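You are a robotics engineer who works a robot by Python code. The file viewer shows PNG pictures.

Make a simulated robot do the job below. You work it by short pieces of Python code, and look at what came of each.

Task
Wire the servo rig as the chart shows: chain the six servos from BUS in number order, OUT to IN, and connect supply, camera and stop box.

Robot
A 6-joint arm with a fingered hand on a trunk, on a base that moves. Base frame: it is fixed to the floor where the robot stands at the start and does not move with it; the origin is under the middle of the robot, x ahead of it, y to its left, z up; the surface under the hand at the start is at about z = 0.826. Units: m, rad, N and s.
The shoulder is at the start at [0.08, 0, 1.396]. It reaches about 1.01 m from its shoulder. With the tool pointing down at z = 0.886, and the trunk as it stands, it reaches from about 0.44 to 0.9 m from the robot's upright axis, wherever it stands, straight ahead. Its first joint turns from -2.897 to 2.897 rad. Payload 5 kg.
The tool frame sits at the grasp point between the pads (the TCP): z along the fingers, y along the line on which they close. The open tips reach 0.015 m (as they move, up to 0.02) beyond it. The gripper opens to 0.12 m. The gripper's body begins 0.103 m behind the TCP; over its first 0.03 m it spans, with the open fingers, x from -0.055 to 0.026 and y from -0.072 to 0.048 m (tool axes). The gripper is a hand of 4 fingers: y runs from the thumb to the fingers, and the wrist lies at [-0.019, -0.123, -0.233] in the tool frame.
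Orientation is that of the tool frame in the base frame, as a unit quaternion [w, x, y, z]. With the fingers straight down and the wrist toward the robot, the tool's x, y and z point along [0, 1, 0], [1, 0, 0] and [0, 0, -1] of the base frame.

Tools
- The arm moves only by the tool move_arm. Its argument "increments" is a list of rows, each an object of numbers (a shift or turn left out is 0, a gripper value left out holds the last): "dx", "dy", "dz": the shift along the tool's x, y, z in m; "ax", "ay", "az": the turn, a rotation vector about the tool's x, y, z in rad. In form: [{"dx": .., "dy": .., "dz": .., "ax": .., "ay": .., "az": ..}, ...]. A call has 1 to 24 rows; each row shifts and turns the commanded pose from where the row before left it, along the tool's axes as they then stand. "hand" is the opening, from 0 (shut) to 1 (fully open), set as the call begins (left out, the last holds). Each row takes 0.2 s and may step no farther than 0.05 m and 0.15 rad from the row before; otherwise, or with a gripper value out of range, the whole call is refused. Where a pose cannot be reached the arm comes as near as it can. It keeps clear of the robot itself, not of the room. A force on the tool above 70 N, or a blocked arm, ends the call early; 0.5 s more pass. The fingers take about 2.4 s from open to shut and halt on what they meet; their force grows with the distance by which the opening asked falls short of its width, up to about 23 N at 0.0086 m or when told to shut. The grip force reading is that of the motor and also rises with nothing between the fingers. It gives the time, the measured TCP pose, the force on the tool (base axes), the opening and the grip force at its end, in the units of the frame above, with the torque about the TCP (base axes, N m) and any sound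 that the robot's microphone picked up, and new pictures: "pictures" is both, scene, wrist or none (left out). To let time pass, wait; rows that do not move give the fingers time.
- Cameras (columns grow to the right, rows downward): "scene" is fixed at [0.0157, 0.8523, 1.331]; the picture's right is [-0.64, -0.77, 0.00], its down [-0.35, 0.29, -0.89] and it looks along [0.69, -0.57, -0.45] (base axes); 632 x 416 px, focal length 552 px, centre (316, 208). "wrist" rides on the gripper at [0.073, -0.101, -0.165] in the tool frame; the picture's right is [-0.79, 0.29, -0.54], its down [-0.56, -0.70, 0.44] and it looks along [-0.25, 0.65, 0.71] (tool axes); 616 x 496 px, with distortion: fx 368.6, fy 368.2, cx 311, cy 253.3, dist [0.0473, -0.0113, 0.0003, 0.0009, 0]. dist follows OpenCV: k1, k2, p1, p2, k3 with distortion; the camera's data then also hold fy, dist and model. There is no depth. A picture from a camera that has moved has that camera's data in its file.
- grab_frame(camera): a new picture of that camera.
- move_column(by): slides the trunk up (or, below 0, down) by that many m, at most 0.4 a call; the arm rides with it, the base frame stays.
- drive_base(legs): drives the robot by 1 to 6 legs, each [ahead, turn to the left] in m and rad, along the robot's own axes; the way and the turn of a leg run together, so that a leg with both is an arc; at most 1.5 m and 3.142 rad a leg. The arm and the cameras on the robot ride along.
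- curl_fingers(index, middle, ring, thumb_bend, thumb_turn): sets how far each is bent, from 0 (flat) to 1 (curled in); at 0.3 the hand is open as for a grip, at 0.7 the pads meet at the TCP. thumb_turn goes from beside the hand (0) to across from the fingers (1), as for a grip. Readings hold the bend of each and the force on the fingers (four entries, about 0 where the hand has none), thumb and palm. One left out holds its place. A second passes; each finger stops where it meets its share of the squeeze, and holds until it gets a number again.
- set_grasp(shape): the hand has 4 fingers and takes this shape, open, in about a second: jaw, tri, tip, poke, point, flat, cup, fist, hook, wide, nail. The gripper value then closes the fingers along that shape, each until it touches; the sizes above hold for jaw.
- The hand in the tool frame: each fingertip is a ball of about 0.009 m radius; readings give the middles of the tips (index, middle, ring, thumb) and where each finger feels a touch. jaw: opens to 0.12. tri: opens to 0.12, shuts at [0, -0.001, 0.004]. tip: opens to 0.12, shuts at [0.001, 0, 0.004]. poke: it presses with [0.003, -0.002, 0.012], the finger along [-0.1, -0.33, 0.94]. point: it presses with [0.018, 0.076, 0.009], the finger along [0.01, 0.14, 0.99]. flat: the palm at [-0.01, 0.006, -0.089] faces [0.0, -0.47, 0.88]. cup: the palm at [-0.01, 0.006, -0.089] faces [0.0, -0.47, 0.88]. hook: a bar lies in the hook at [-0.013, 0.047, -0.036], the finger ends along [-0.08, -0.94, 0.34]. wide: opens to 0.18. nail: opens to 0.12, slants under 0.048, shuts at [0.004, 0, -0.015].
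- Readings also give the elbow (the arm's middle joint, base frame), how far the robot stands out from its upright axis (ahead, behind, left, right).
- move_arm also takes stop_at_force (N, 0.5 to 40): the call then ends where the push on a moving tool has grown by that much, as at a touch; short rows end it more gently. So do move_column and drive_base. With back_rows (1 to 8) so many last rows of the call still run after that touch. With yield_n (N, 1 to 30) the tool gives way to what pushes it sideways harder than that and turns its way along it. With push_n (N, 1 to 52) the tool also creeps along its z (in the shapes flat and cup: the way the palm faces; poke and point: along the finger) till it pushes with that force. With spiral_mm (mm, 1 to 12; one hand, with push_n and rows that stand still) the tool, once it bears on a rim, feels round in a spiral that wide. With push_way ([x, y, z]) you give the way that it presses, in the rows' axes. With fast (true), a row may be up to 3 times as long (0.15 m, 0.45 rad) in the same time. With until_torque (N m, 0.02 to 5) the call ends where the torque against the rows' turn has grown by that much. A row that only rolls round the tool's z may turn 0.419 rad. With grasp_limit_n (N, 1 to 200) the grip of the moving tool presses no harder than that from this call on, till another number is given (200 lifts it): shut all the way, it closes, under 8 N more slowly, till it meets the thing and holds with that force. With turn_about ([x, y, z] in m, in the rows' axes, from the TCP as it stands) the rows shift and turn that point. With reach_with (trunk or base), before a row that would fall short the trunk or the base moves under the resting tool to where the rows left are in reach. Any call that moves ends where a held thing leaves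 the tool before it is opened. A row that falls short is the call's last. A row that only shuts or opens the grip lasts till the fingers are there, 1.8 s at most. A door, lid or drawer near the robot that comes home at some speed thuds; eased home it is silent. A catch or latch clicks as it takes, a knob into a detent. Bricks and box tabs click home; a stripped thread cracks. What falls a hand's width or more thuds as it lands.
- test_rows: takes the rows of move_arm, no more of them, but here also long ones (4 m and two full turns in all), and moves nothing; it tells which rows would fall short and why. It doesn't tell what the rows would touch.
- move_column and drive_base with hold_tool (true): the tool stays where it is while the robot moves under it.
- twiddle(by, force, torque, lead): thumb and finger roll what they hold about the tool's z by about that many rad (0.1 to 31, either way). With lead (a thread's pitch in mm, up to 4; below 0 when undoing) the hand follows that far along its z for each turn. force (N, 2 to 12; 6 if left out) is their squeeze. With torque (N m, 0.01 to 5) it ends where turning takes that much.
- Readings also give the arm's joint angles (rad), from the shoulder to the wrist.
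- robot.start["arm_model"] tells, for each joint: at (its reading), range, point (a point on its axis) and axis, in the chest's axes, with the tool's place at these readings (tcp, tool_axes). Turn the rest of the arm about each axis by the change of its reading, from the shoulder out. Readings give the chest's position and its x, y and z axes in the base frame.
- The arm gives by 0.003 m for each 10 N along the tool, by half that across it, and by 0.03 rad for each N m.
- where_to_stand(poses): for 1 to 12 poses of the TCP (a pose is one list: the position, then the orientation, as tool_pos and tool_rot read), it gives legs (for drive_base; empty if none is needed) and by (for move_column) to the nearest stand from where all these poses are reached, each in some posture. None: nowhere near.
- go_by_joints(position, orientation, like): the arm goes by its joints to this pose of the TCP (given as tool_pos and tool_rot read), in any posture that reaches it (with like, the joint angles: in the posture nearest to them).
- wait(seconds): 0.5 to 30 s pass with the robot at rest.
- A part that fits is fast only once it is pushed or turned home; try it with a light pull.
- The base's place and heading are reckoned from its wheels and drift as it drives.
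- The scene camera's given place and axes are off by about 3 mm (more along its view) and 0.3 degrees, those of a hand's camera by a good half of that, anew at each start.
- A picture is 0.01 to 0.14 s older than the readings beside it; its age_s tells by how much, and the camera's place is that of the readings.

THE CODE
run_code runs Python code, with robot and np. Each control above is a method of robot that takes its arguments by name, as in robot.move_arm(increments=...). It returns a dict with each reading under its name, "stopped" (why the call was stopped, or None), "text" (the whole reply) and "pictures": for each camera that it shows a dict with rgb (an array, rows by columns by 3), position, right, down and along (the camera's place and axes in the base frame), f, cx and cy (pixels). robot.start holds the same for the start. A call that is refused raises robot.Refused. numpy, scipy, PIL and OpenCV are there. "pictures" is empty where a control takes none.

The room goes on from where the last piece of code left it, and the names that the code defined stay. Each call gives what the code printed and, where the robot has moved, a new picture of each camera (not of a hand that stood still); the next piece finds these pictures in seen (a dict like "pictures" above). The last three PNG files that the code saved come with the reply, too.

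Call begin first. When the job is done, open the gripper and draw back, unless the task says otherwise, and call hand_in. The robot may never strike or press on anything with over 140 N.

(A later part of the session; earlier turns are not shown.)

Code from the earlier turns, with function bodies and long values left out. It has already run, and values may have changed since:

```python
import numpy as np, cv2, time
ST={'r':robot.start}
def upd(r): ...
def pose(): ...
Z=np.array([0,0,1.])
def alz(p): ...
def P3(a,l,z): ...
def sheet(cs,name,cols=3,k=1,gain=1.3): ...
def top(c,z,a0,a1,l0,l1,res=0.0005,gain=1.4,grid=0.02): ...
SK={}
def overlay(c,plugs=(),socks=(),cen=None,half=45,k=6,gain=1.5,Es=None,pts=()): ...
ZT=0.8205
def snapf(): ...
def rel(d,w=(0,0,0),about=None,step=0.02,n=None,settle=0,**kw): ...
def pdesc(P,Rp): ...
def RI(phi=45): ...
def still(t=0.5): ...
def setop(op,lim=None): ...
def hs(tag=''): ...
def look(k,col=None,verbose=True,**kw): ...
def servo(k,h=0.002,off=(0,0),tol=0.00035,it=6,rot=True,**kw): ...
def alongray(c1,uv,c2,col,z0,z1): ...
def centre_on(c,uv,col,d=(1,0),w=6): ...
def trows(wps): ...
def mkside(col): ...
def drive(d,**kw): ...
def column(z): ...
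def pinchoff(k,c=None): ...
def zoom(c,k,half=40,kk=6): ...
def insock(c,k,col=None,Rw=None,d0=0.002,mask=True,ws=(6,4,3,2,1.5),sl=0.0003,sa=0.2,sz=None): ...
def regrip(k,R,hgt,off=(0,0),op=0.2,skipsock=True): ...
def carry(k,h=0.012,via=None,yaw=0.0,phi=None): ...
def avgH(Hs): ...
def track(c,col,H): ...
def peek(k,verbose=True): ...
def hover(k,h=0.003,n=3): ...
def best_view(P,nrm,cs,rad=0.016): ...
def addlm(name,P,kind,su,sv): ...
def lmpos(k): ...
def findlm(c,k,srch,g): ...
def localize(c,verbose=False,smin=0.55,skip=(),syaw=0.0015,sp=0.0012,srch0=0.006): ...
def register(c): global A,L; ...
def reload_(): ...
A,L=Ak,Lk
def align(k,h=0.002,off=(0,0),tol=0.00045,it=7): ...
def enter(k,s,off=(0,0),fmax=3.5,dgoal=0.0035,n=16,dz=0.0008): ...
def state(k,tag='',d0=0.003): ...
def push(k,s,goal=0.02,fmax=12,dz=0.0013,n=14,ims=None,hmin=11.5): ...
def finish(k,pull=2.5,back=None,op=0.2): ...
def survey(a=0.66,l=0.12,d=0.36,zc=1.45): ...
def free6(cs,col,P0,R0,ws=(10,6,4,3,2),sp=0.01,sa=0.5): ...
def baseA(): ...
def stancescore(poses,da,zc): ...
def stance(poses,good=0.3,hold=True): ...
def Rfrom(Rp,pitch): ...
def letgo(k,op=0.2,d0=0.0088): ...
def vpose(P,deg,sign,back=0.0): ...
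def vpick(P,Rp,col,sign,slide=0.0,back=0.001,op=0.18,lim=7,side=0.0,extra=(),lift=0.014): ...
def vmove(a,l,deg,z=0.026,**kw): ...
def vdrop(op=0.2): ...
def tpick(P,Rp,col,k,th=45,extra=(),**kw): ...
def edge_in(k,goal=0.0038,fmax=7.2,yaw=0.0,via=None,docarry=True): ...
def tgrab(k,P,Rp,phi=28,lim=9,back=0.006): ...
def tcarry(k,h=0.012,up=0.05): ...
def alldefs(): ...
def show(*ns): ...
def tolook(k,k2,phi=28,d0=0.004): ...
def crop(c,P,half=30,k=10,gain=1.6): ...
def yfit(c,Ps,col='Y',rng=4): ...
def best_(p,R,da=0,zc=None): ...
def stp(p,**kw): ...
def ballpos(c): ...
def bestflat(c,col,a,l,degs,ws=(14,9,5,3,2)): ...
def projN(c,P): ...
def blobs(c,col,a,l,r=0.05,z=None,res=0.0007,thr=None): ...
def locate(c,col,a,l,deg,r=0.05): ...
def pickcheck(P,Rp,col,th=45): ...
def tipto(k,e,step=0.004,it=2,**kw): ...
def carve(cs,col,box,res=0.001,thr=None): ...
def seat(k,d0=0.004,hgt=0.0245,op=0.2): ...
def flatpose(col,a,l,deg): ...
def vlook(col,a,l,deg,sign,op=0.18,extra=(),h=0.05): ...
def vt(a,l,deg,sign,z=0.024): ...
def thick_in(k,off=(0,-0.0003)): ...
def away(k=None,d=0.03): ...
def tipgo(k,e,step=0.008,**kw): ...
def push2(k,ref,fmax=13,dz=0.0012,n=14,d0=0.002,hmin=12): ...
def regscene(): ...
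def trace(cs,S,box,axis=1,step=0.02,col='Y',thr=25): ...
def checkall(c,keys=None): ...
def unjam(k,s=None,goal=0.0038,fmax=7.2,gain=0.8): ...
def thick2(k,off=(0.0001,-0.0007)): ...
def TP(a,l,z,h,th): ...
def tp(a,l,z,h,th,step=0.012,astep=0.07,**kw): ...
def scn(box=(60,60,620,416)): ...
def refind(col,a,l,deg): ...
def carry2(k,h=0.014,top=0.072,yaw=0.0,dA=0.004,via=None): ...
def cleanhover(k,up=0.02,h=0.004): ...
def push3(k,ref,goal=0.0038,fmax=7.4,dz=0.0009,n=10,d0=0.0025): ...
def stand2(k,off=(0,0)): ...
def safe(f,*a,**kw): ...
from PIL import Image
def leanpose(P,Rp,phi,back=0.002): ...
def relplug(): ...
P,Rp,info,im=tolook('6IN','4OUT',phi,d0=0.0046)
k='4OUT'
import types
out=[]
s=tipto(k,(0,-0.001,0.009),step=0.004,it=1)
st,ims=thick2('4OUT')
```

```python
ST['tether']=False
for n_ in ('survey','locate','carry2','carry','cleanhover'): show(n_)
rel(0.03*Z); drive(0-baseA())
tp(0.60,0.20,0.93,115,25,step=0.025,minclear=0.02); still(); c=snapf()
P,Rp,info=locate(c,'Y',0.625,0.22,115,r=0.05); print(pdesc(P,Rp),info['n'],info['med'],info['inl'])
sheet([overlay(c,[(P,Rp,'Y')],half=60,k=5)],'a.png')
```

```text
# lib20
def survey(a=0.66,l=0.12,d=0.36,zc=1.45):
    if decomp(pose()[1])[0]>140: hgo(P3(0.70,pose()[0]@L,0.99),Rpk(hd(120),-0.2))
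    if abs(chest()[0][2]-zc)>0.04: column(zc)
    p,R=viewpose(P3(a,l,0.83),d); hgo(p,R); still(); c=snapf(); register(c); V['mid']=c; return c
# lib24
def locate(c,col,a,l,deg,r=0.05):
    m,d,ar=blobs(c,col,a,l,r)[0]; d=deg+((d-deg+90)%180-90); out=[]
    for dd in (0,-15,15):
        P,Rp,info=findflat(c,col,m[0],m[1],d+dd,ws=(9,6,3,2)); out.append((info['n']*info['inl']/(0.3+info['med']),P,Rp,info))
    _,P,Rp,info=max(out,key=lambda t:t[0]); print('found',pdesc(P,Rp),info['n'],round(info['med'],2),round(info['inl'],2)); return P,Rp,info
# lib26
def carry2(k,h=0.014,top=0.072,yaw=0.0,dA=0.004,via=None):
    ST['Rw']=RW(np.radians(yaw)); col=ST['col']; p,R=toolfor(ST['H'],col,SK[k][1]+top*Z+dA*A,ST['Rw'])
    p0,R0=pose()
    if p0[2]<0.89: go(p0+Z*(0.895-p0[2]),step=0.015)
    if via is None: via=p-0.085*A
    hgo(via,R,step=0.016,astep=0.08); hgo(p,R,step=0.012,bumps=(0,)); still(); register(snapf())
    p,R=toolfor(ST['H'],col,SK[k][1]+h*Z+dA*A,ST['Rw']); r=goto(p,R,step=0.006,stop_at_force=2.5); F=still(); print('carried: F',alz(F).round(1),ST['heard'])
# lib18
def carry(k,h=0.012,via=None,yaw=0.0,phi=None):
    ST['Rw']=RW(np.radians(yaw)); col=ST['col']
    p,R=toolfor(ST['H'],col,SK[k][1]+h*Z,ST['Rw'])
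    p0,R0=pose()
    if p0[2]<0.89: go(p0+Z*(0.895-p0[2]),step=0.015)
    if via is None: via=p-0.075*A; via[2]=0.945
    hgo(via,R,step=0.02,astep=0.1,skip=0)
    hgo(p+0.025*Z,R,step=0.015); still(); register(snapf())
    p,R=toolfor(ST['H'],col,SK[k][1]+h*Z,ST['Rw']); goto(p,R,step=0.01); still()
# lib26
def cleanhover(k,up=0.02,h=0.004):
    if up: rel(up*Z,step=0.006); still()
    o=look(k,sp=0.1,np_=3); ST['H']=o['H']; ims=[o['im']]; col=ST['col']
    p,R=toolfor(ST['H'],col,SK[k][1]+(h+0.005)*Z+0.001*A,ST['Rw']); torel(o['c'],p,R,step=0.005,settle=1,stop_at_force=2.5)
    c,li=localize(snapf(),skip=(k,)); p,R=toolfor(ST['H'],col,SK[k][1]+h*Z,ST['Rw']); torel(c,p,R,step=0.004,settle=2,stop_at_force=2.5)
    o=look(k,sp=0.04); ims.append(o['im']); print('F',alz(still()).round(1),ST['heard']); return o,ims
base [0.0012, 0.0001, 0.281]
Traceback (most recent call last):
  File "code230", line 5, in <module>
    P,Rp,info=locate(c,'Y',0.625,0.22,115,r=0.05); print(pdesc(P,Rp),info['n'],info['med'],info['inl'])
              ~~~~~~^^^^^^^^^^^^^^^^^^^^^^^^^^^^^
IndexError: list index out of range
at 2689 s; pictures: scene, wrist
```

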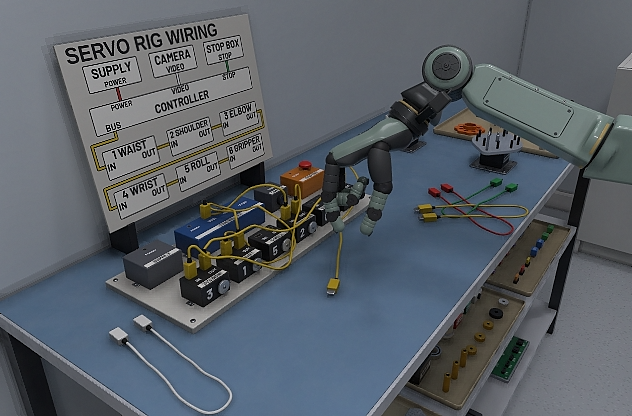

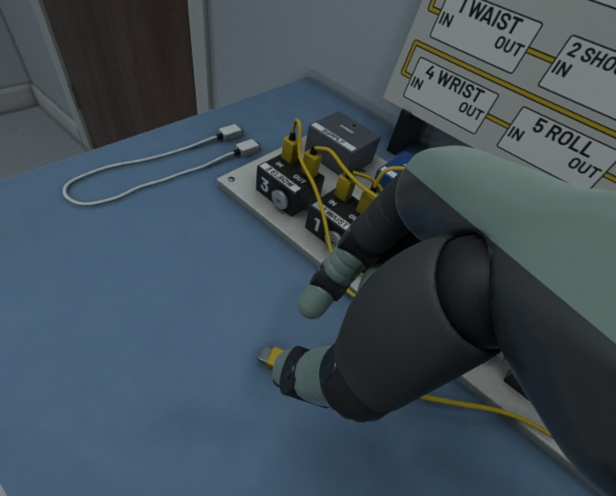

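```python
tp(0.635,0.14,0.905,115,30,step=0.025,minclear=0.02); still(); c=snapf(); register(c); c=snapf()
P,Rp,info=locate(c,'Y',0.62,0.245,115,r=0.05); print(info['n'],info['med'],info['inl'])
sheet([overlay(c,[(P,Rp,'Y')],half=60,k=5)],'a.png'); pickcheck(P,Rp,'Y')
```

```text
loc [1.2 0.6 1. ] rot [-0.3 -0.1 -0. ] sd [0.36 0.33 0.43] n 15 med err 0.10 max 0.27
found A 0.6221 L 0.2179 z 0.8261 deg 110.8 58 0.21 1.0
58 0.209348858477929 1.0
clear 0.0232 (3, 8) 0.0271 (3, 3) reach [0.68, 0.23, 0.24]
at 2690 s; pictures: scene, wrist, a.png
```

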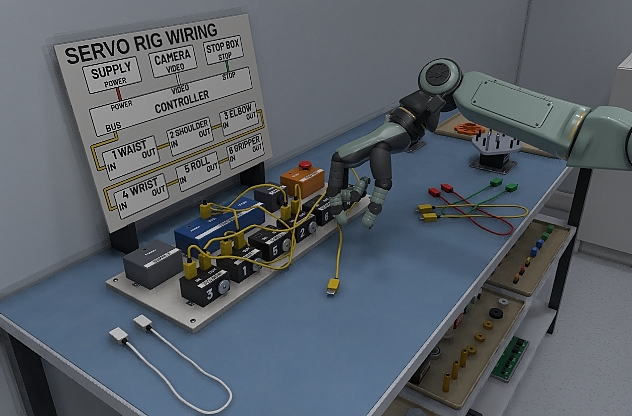

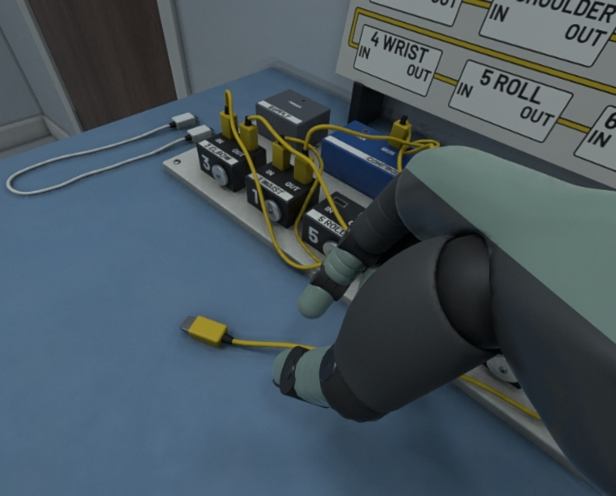

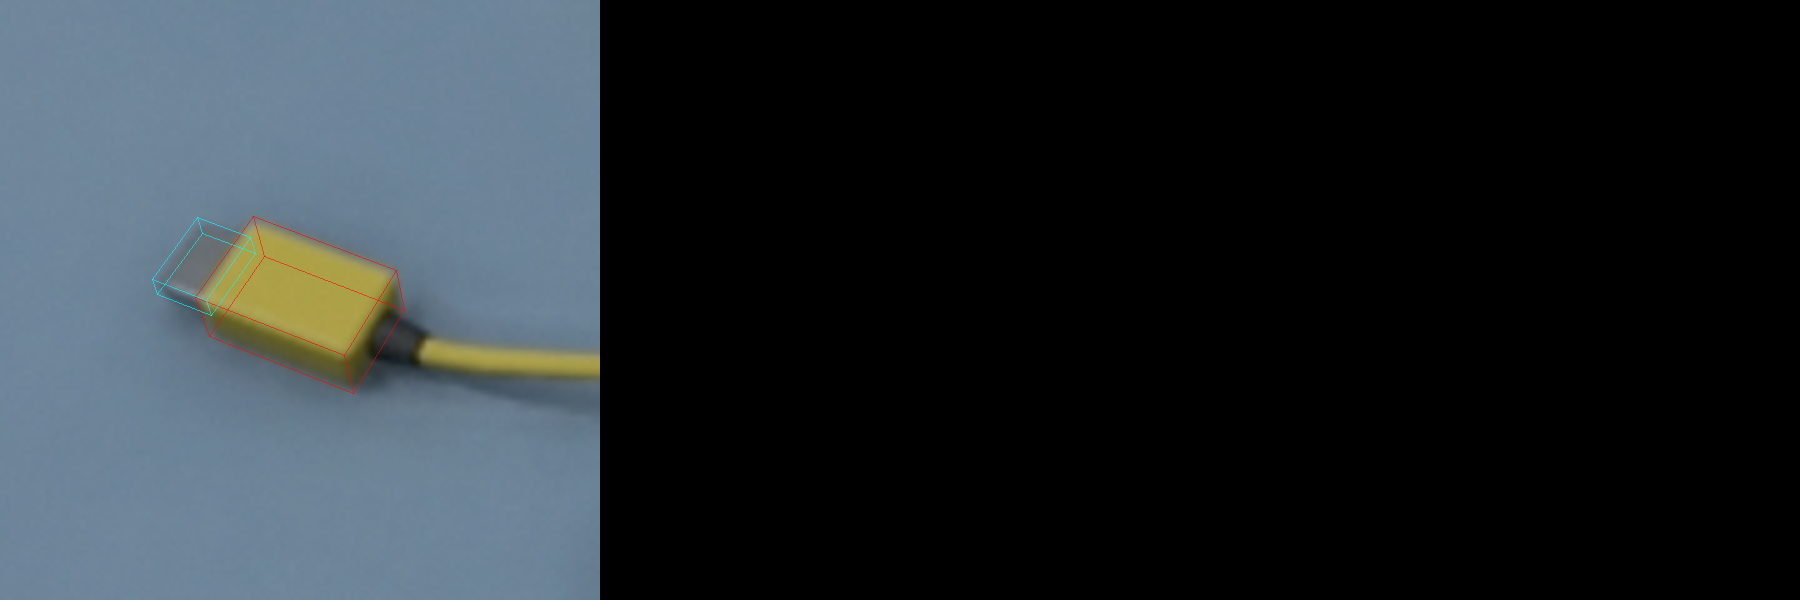

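```python
ST['centred']=False; ST['heard']=[]
ims=tpick(P,Rp,'Y','6IN'); sheet(ims,'a.png'); ST['tether']=True
```

```text
pre A 0.6210 L 0.2190 z 0.8261 deg 110.9 66 0.13 1.0
STOPPED: stopped in row 10: the force on the tool changed by as much as was asked; t
press z 0.8332 F [-0.1 -0.3  1.8] ff [0.9, 0.0, 0.0, 1.2] w 0.0187 tips [0.0015, 0.0169, 0.0043] [0.0007, -0.0184, 0.0035] ['touch: [[-0.005, 0.0175, 0.0142], -, -, [-0.0065, -0.019, 0.014]]']
held z 0.8561 F [-0.4  0.  -0.2] ff [3.4, 0.0, 0.0, 3.4] w 0.0122 tips [0.0022, 0.0146, 0.0051] [-0.0002, -0.0163, 0.0034] ['touch: [[0.0013, 0.0083, 0.005], -, -, [0.0004, -0.008, 0.0051]]']
in hand: centre [ 1.5  0.3 13.9] pitch 45.8 w [-0.102 -0.994  0.034] pinch at(n,w,t) [-6.8  0.   5.8] n=37 med 0.07 inl 1.00
at 2707 s; pictures: scene, wrist, a.png
```

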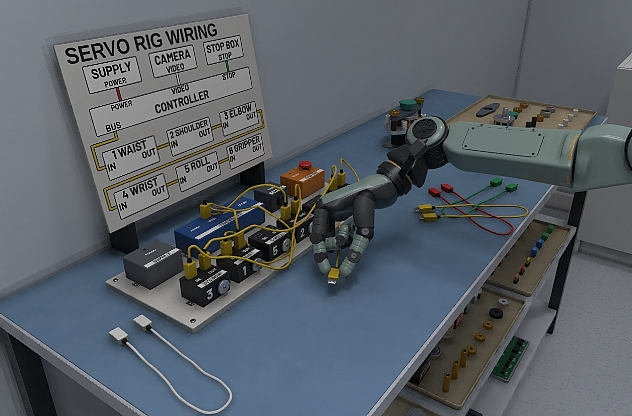

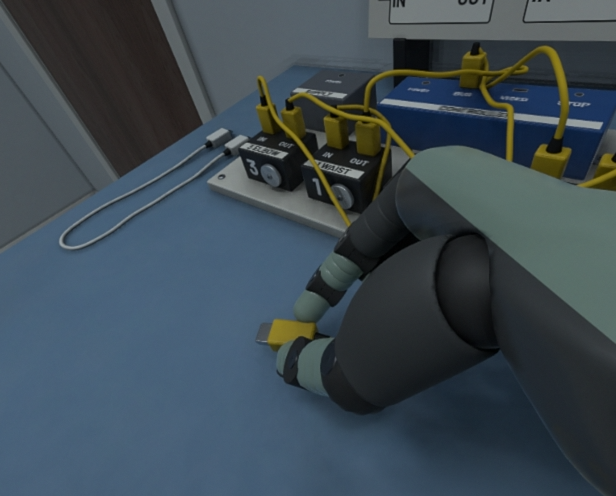

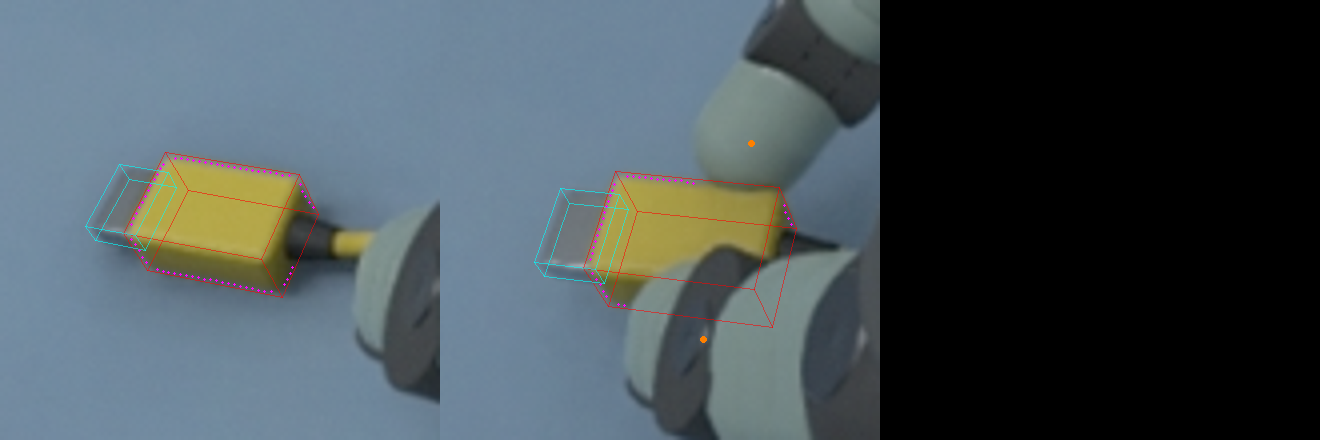

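```python
k='6IN'; carry2(k,h=0.028); o=look(k,sp=0.1,np_=4); ST['H']=o['H']; hs('over'); sheet([o['im']],'a.png')
```

```text
loc [ 0.6 -1.1 -0.8] rot [-0.9 -0.  -1.1] sd [0.15 0.07 0.13] n 27 med err 0.08 max 0.29
carried: F [-0.3  0.2 -0.2] []
6IN tip-socket (A,L,Z) [ 4.49 -2.8  25.7 ] tilt [-0.8  1.  -0.8] | socks 22 sd [0.11 0.07 0.09] | in hand: centre [ 1.9 -0.  13.1] pitch 45.0 w [-0.105 -0.994  0.014] pinch at(n,w,t) [-6.4 -0.   5.1] n=37 med 0.09 inl 1.00
over z 0.9258 F [-0.3  0.4 -0.2] ff [3.4, 0.0, 0.0, 3.4] w 0.0121 tips [0.0022, 0.0146, 0.0051] [-0.0002, -0.0163, 0.0034] ['touch: [[0.0025, 0.0086, 0.0046], -, -, [-0.0007, -0.0076, 0.0051]]']
at 2724 s; pictures: scene, wrist, a.png
```

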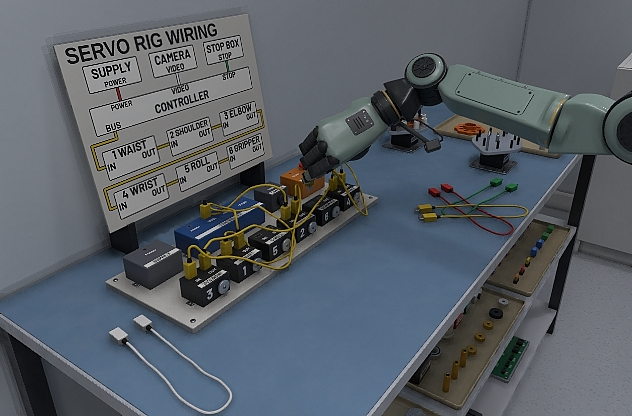

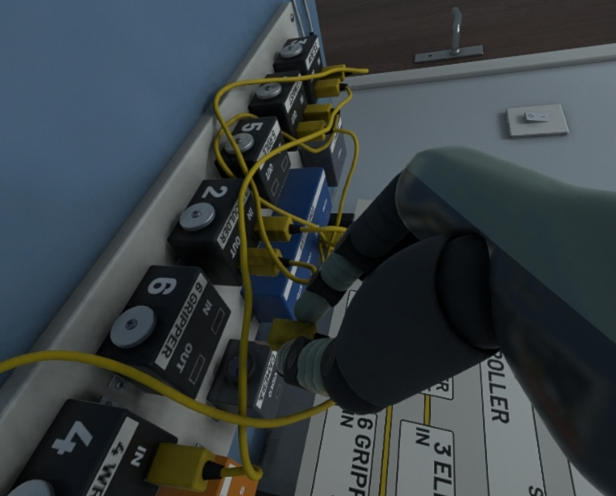

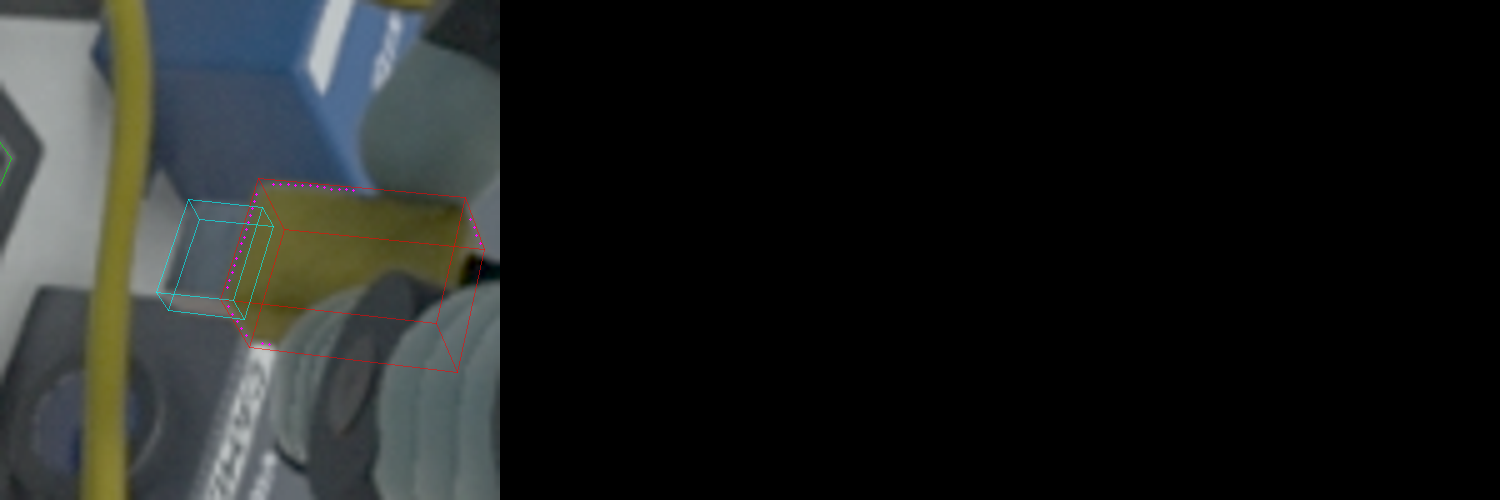

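```python
o,ims=cleanhover(k,up=0,h=0.0035); s=align(k,off=(-0.0002,0.0002),h=0.0016); print((s['e']*1000).round(1))
sheet(ims[-1:]+[s['im'],crop(s['c'],SK[k][1]+0.005*Z,22,12,3.0)],'a.png')
```

```text
6IN tip-socket (A,L,Z) [ 4.32 -2.85 25.64] tilt [-1.1  1.8 -0.8] | socks 22 sd [0.11 0.07 0.09] | in hand: centre [ 1.8  0.  13.2] pitch 44.2 w [-0.107 -0.994  0.011] pinch at(n,w,t) [-6.4 -0.   5.3] n=37 med 0.05 inl 1.00
6IN tip-socket (A,L,Z) [-0.14 -0.44  3.59] tilt [-1.4 -0.4  0.2] | socks 16 sd [0.12 0.08 0.09] | in hand: centre [ 1.9 -0.  12.8] pitch 44.7 w [-0.123 -0.992 -0.002] pinch at(n,w,t) [-6.1 -0.   5. ] n=31 med 0.07 inl 1.00
F [-0.5 -0.3  0.1] []
[-0.3  0.9  1.8]
at 2736 s; pictures: scene, wrist, a.png
```

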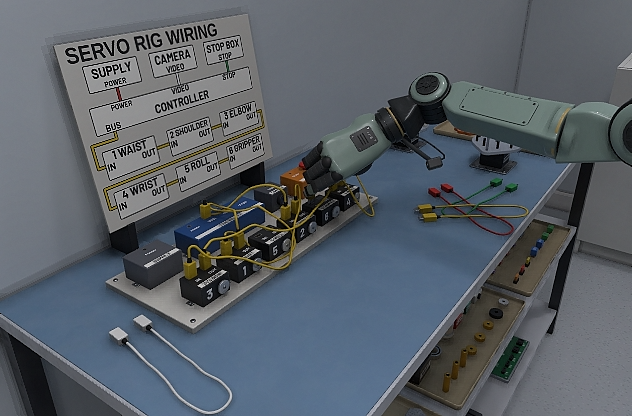

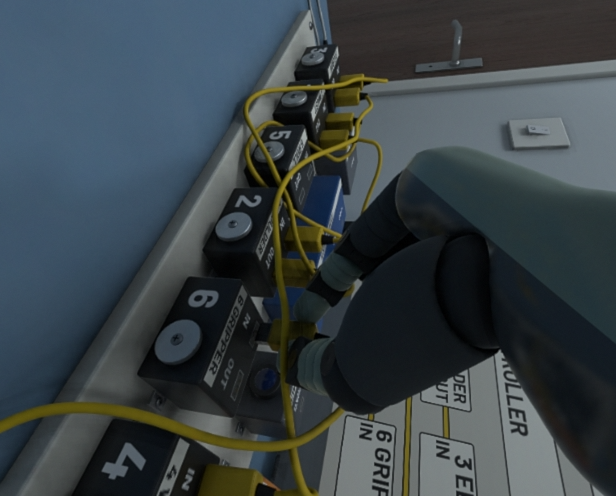

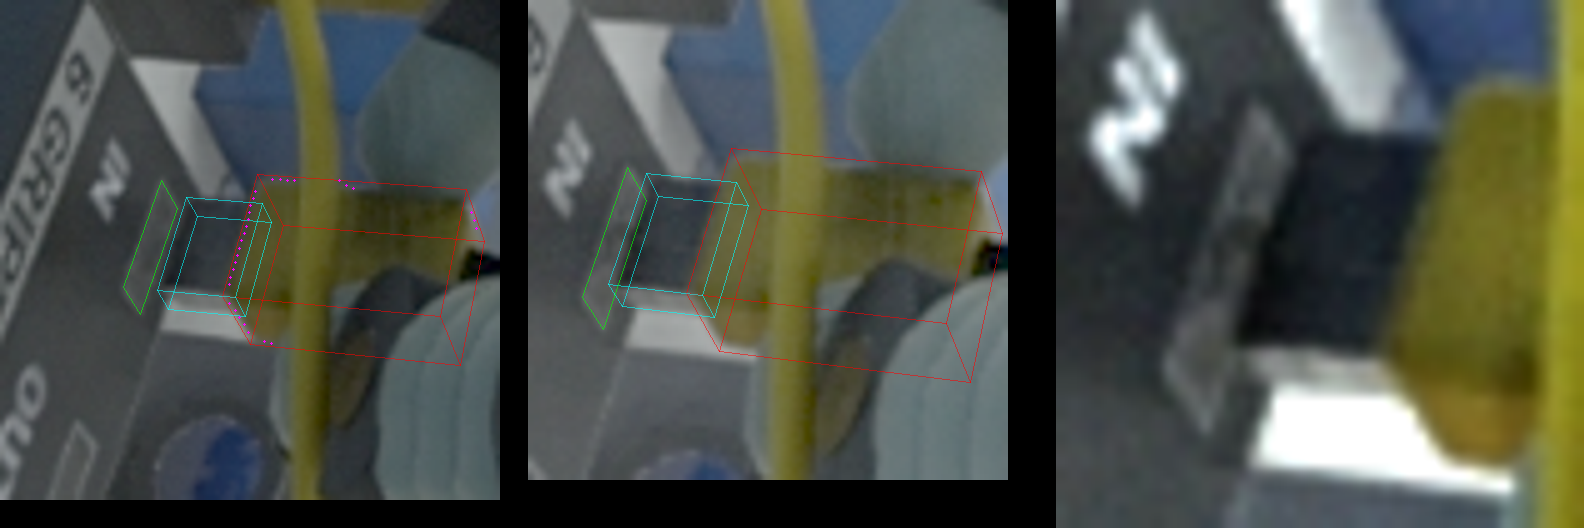

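```python
s=enter(k,s,off=(-0.0003,0.0002)); ims=s['ims'][-1:]
s2=state(k,d0=-s['e'][2]); print(*ST['log']); ims+=[s2['im'],crop(s2['c'],SK[k][1]+0.005*Z,20,12,3.0)]
sheet(ims,'a.png')
```

```text
enter: in steps 8 tip [ 0.5  0.7 -2.5] F [-0.8  0.7  4.2]
  pinch [-5.6  1.5 24.7] on plug [-5.  -0.8  5.4] F [-1.1  0.4  4.2] ff 7.8 depth 2.4 lean 1 3 yaw 6 n=28
at 2747 s; pictures: scene, wrist, a.png
```

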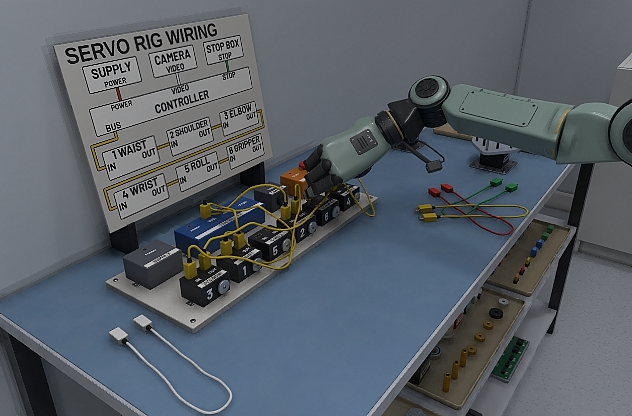

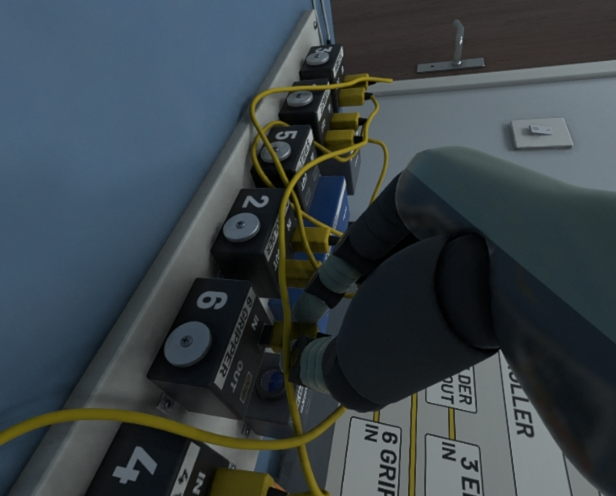

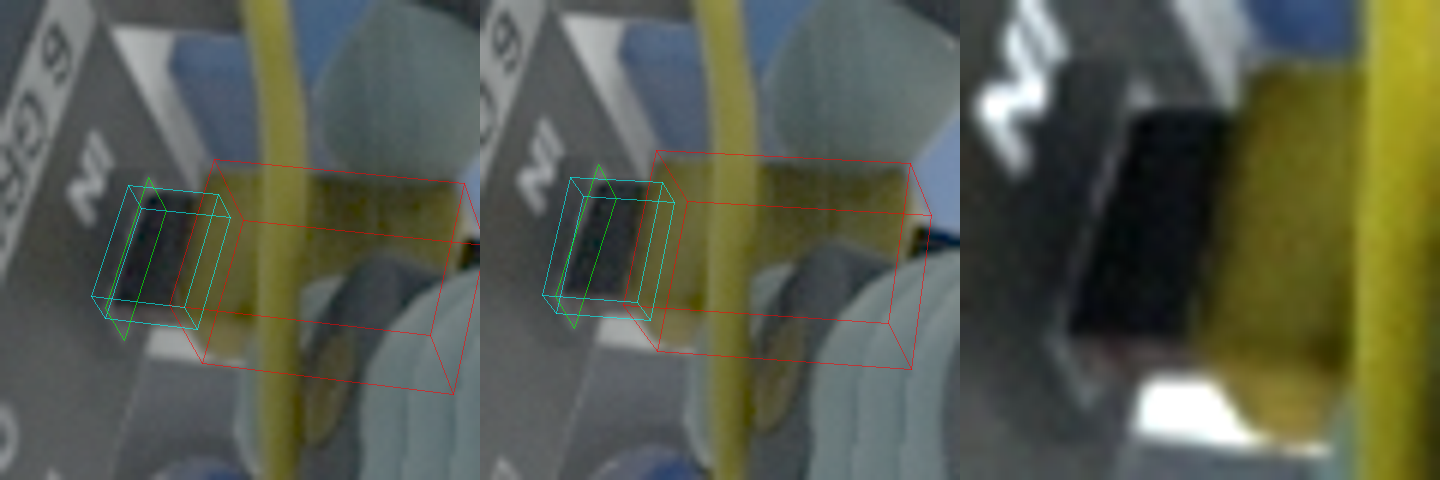

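```python
def unyaw(k,deg,dl=0.0):
    for i in range(6):
        F=still()
        if F[2]<1.8: break
        rel(np.r_[np.clip(F[:2]*0.0003,-0.001,0.001),np.clip((F[2]-1.0)*0.0004,0.0005,0.003)],n=2)
    c,li=localize(snapf(),skip=(k,)); rel(dl*L,-Z*np.radians(deg),about=pose()[0]+(SK[k][1]-c['tool'][0]),n=3,settle=1)
    s=state(k,d0=0.002); print(*ST['log']); return s
s2=unyaw(k,5,-0.0005); ims=[s2['im'],crop(s2['c'],SK[k][1]+0.005*Z,20,12,3.0)]
d,im2=push3(k,(-5.0,0.3),n=4,fmax=6); ims+=im2[-1:]; ims.append(crop(localize(snapf(),skip=(k,))[0],SK[k][1]+0.005*Z,20,12,3.0)); sheet(ims,'a.png')
```

```text
pinch [-6.1  1.  25.3] on plug [-5.4 -1.3  5.7] F [-0.2 -0.   0.1] ff 4.8 depth 2.1 lean 0 -0 yaw 2 n=28
  pinch [-4.8  0.4 25. ] F [-0.5  1.1  2.3] depth 2.3 lean 0 0 yaw 1 n 27
  pinch [-5.6  0.7 24.5] F [-1.1  1.   3.6] depth 2.6 lean -1 1 yaw 1 n 28
  pinch [-5.2  0.5 24.4] F [-0.8  1.4  3.5] depth 2.6 lean -0 1 yaw 2 n 27
  pinch [-5.   0.6 24.3] F [-1.1  1.2  4.3] depth 2.5 lean -0 1 yaw 1 n 26
at 2760 s; pictures: scene, wrist, a.png
```

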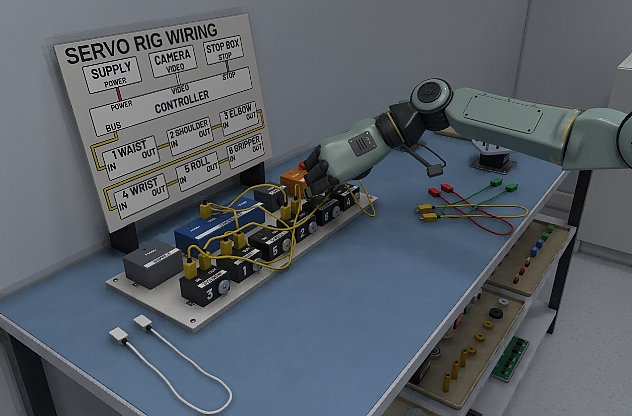

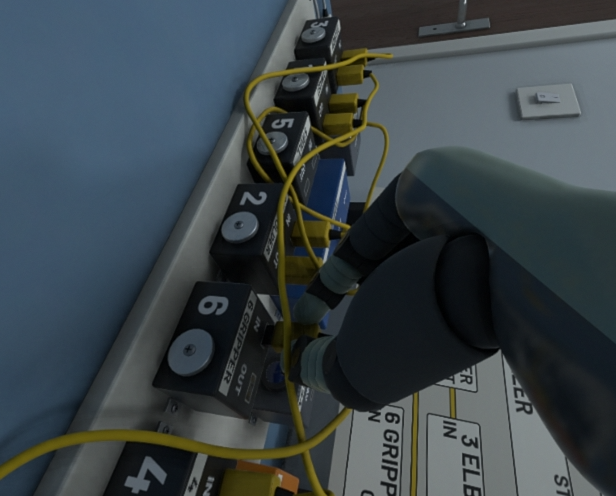

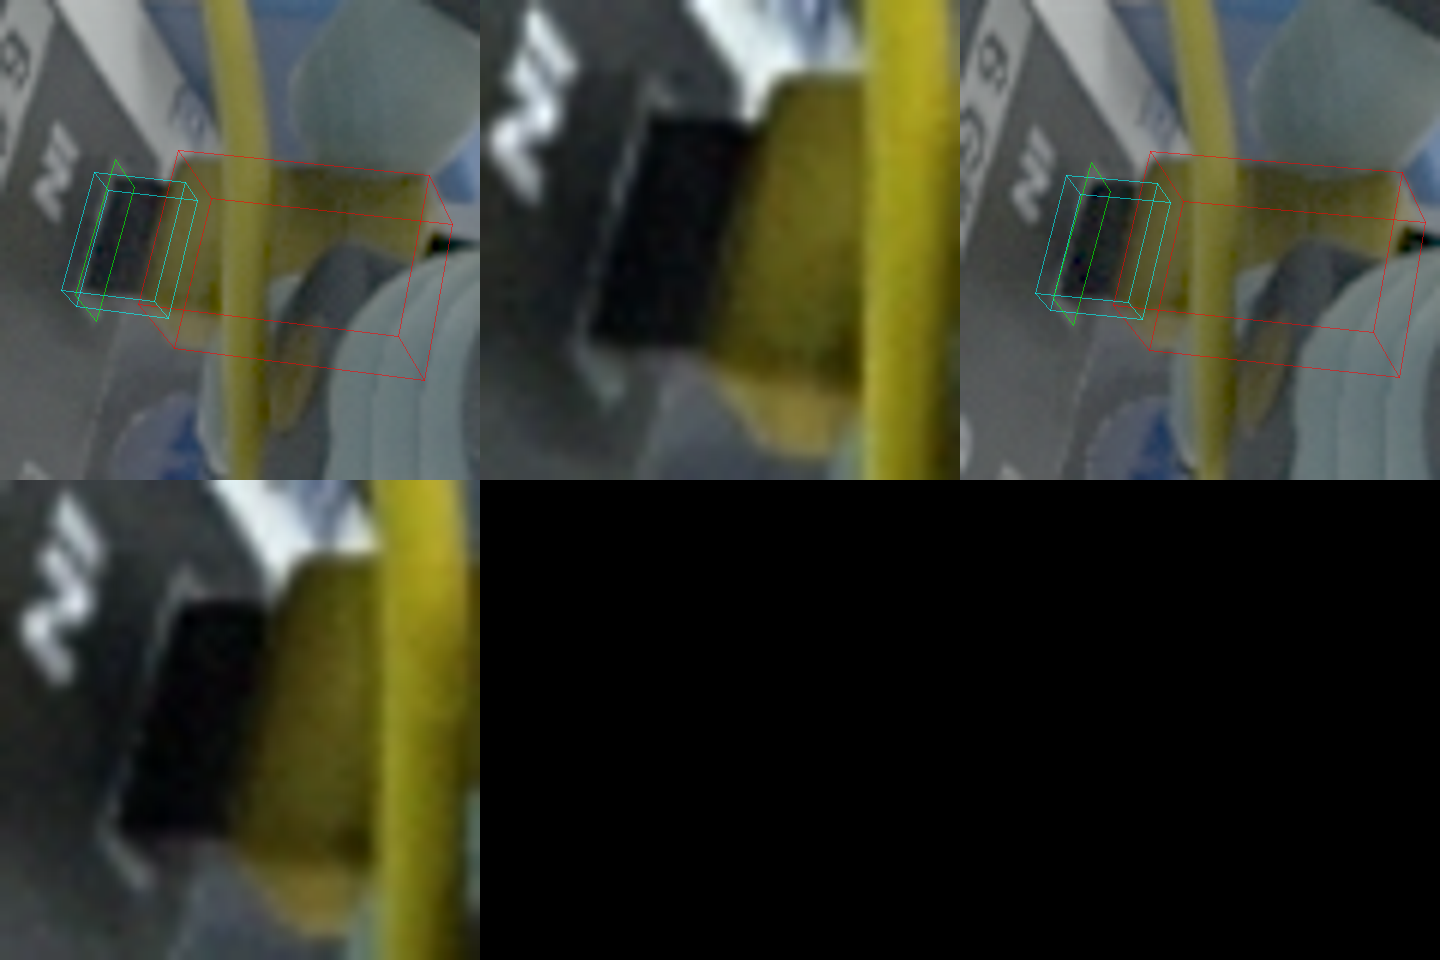

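```python
d,im2=push3(k,(-5.0,0.4),n=5,fmax=7.2,goal=0.0042); s2=state(k,d0=d); print(*ST['log']); sheet([s2['im'],crop(s2['c'],SK[k][1]+0.005*Z,20,12,3.0)],'a.png')
```

```text
pinch [-4.8  0.9 24. ] F [-0.8  1.8  5.2] depth 2.9 lean -0 1 yaw 2 n 26
  pinch [-4.5  0.4 23.7] F [-1.2  1.7  5.6] depth 3.1 lean 1 0 yaw 1 n 26
  pinch [-4.9  0.6 22.8] F [-1.1  1.8  7. ] depth 3.7 lean -0 0 yaw 1 n 22
  pinch [-4.9  0.8 22.4] F [-1.7  1.9  7.5] depth 3.9 lean 0 1 yaw 4 n 23
  pinch [-4.9  0.8 22.4] F [-1.4  2.1  7.3] depth 3.9 lean 0 1 yaw 3 n 21
  pinch [-4.9  0.8 22.4] on plug [-4.8 -0.3  6.2] F [-1.8  1.5  7.5] ff 8.9 depth 4.4 lean 4 3 yaw 4 n=23
at 2773 s; pictures: scene, wrist, a.png
```

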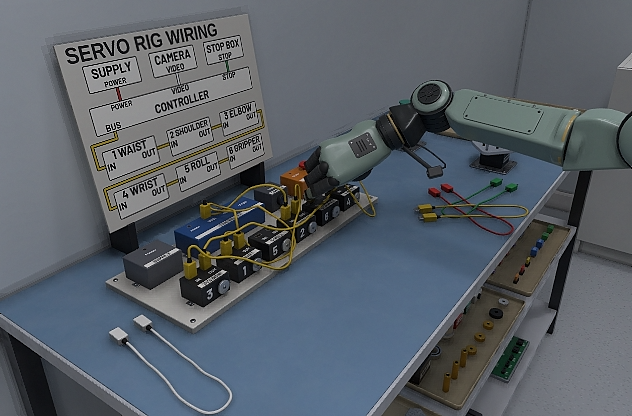

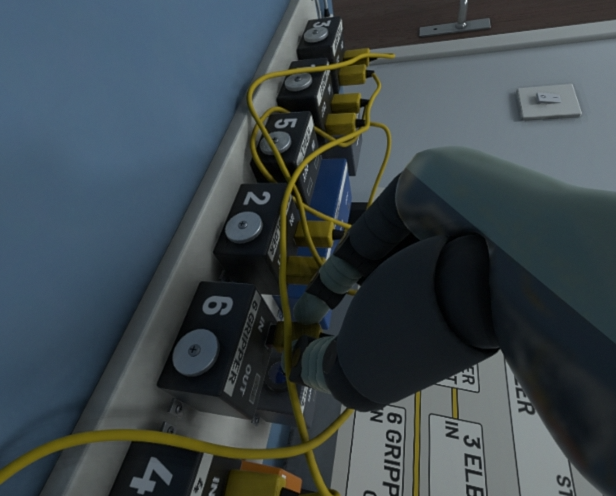

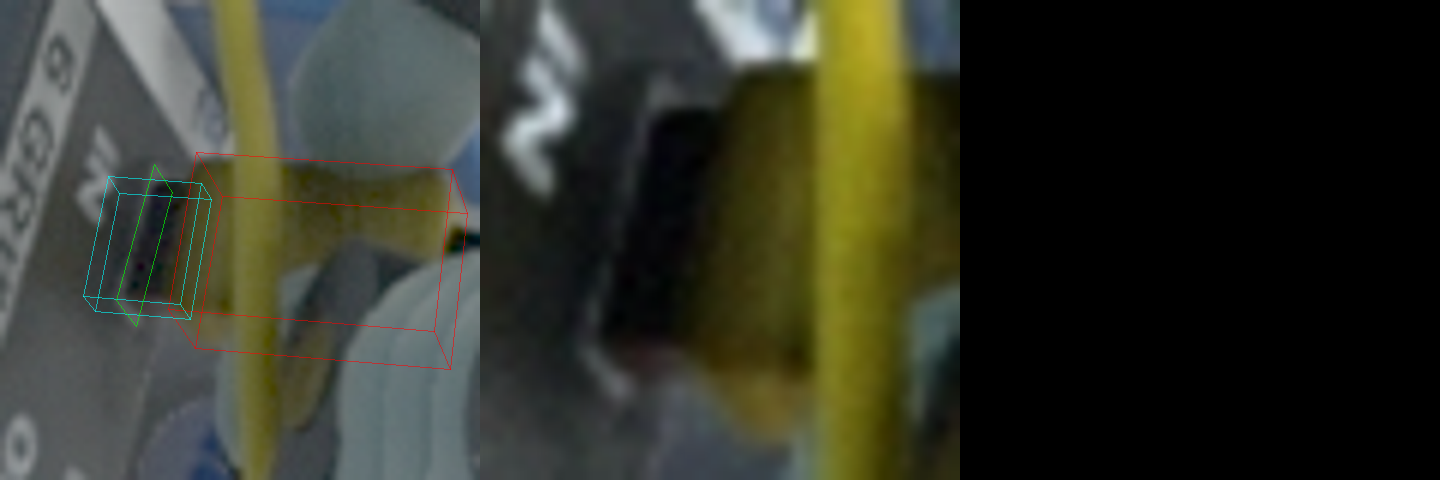

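```python
im,info=letgo(k,op=0.19,d0=0.004); ims=[im]
regrip(k,RI(45),0.0235,(0,0)); setop(0,10); ST['centred']=True; still(1.0); pinch(4,True); s=state(k,d0=0.004); print(*ST['log'])
s=push(k,s,goal=0.0049,fmax=8.3,dz=0.001,n=8); ims.append(s['im'])
im,info=letgo(k,op=0.19,d0=s['x'][0]); away(); still(); c,li=localize(snapf(),skip=(k,)); P,Rp,info=insock(c,k,d0=0.005,sa=0.1); print(info['txt']); ims.append(overlay(c,[(P,Rp,'Y')],[k],half=60,k=4,gain=2)); ST['centred']=False; ST['tether']=False
sheet(ims,'a.png')
```

```text
released: depth 4.9 off [-0.1  0. ] top leans (A,L) 4.3 3.7 yaw 4.9 sd [1.  2.3 4.2] n=38 med 0.17 F [0.2 0.3 0.2]
regrip off [ 0.1 -0.5 -0.1] 15
  pinch [-0.4 -0.5 23.3] on plug [-5.4 -0.2  0.4] F [-0.1  1.3  0.1] ff 10.8 depth 4.2 lean -0 -1 yaw 5 n=48
no snap [(4.2, 2.2), (4.3, 4.2), (4.3, 5.4), (4.0, 5.3), (4.7, 7.4), (4.8, 7.9), (4.7, 9.6), (4.7, 9.6)]   pinch [-1.2 -0.3 21.4] on plug [-4.6  0.1  1. ] F [-0.5  3.2  9.6] ff 13.0 depth 4.7 lean -1 0 yaw 6 n=48
released: depth 4.8 off [-0.1  0.1] top leans (A,L) -2.4 0.3 yaw 3.9 sd [1.1 1.8 1.8] n=47 med 0.08 F [ 0.2  0.  -0.4]
depth 5.0 off [ 0.1 -0.2] top leans (A,L) -2.3 1.8 yaw 0.9 sd [0.9 2.  1.7] n=52 med 0.07
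at 2806 s; pictures: scene, wrist, a.png
```

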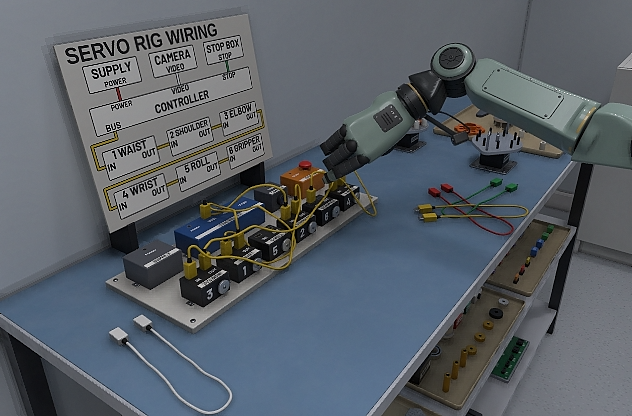

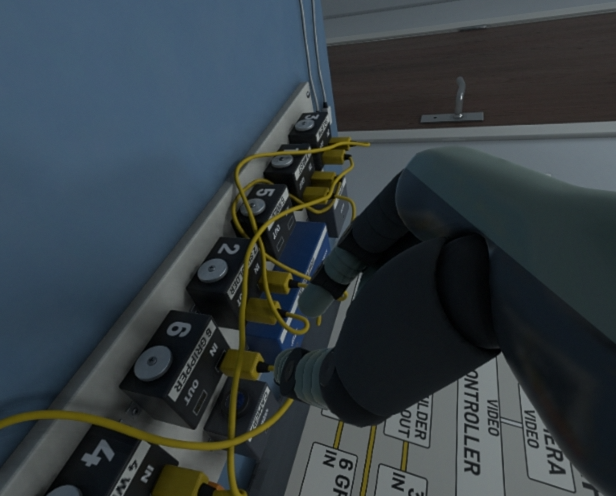

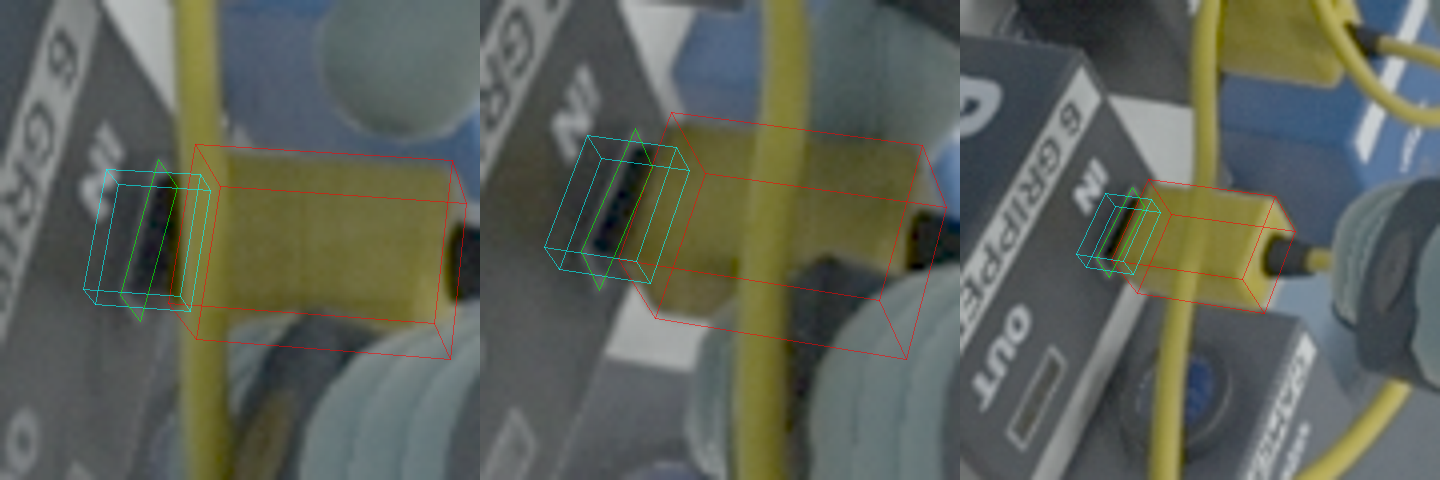

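```python
rel(0.03*Z-0.02*A)
c=survey(0.57,-0.19,0.33,1.42)
im=top(c,ZT+0.004,0.42,0.76,-0.38,0.04,0.0004,1.6,0.05); im.save('a.png')
```

```text
loc [-1.3  0.4  1.2] rot [-0.   0.1 -0.2] sd [0.92 0.61 0.74] n 10 med err 0.10 max 0.23
at 2814 s; pictures: scene, wrist, a.png
```

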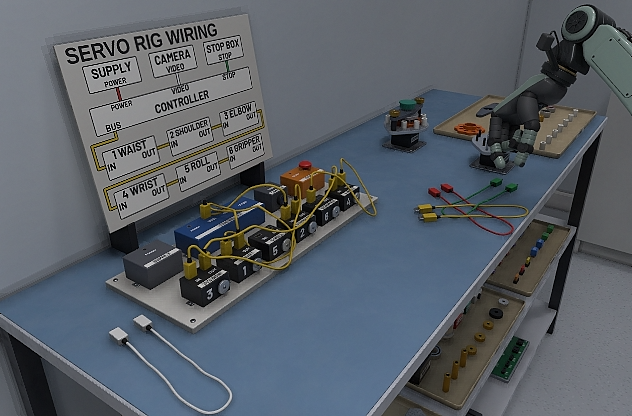

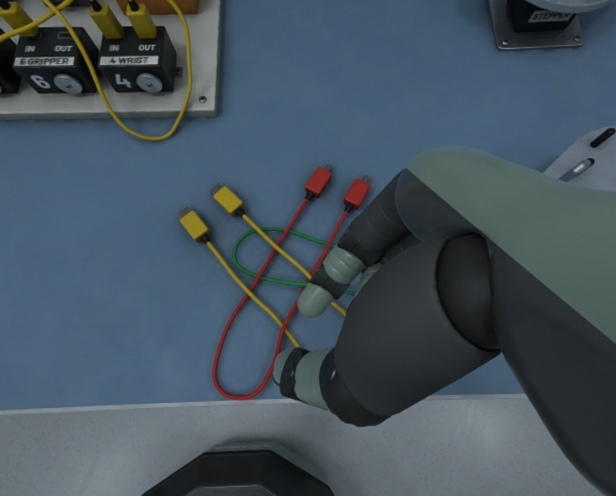

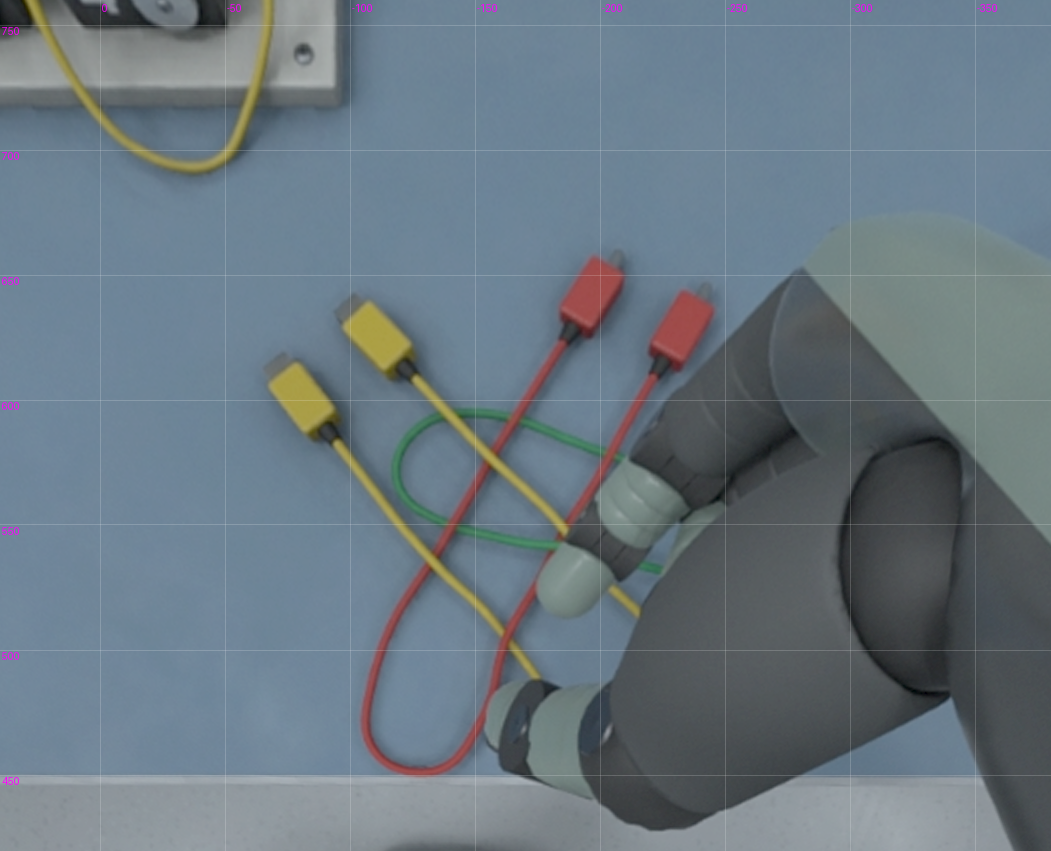

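```python
cA=c; print(alz(pose()[0]))
rel(P3(-0.01,-0.14,0.02),step=0.025); still(); cB=snapf(); print(alz(pose()[0]))
top(cB,ZT+0.004,0.43,0.68,-0.36,-0.05,0.00025,1.6,0.05).save('a.png')
```

```text
[ 0.4902 -0.1849  0.9385]
[ 0.4776 -0.324   0.9604]
at 2816 s; pictures: scene, wrist, a.png
```

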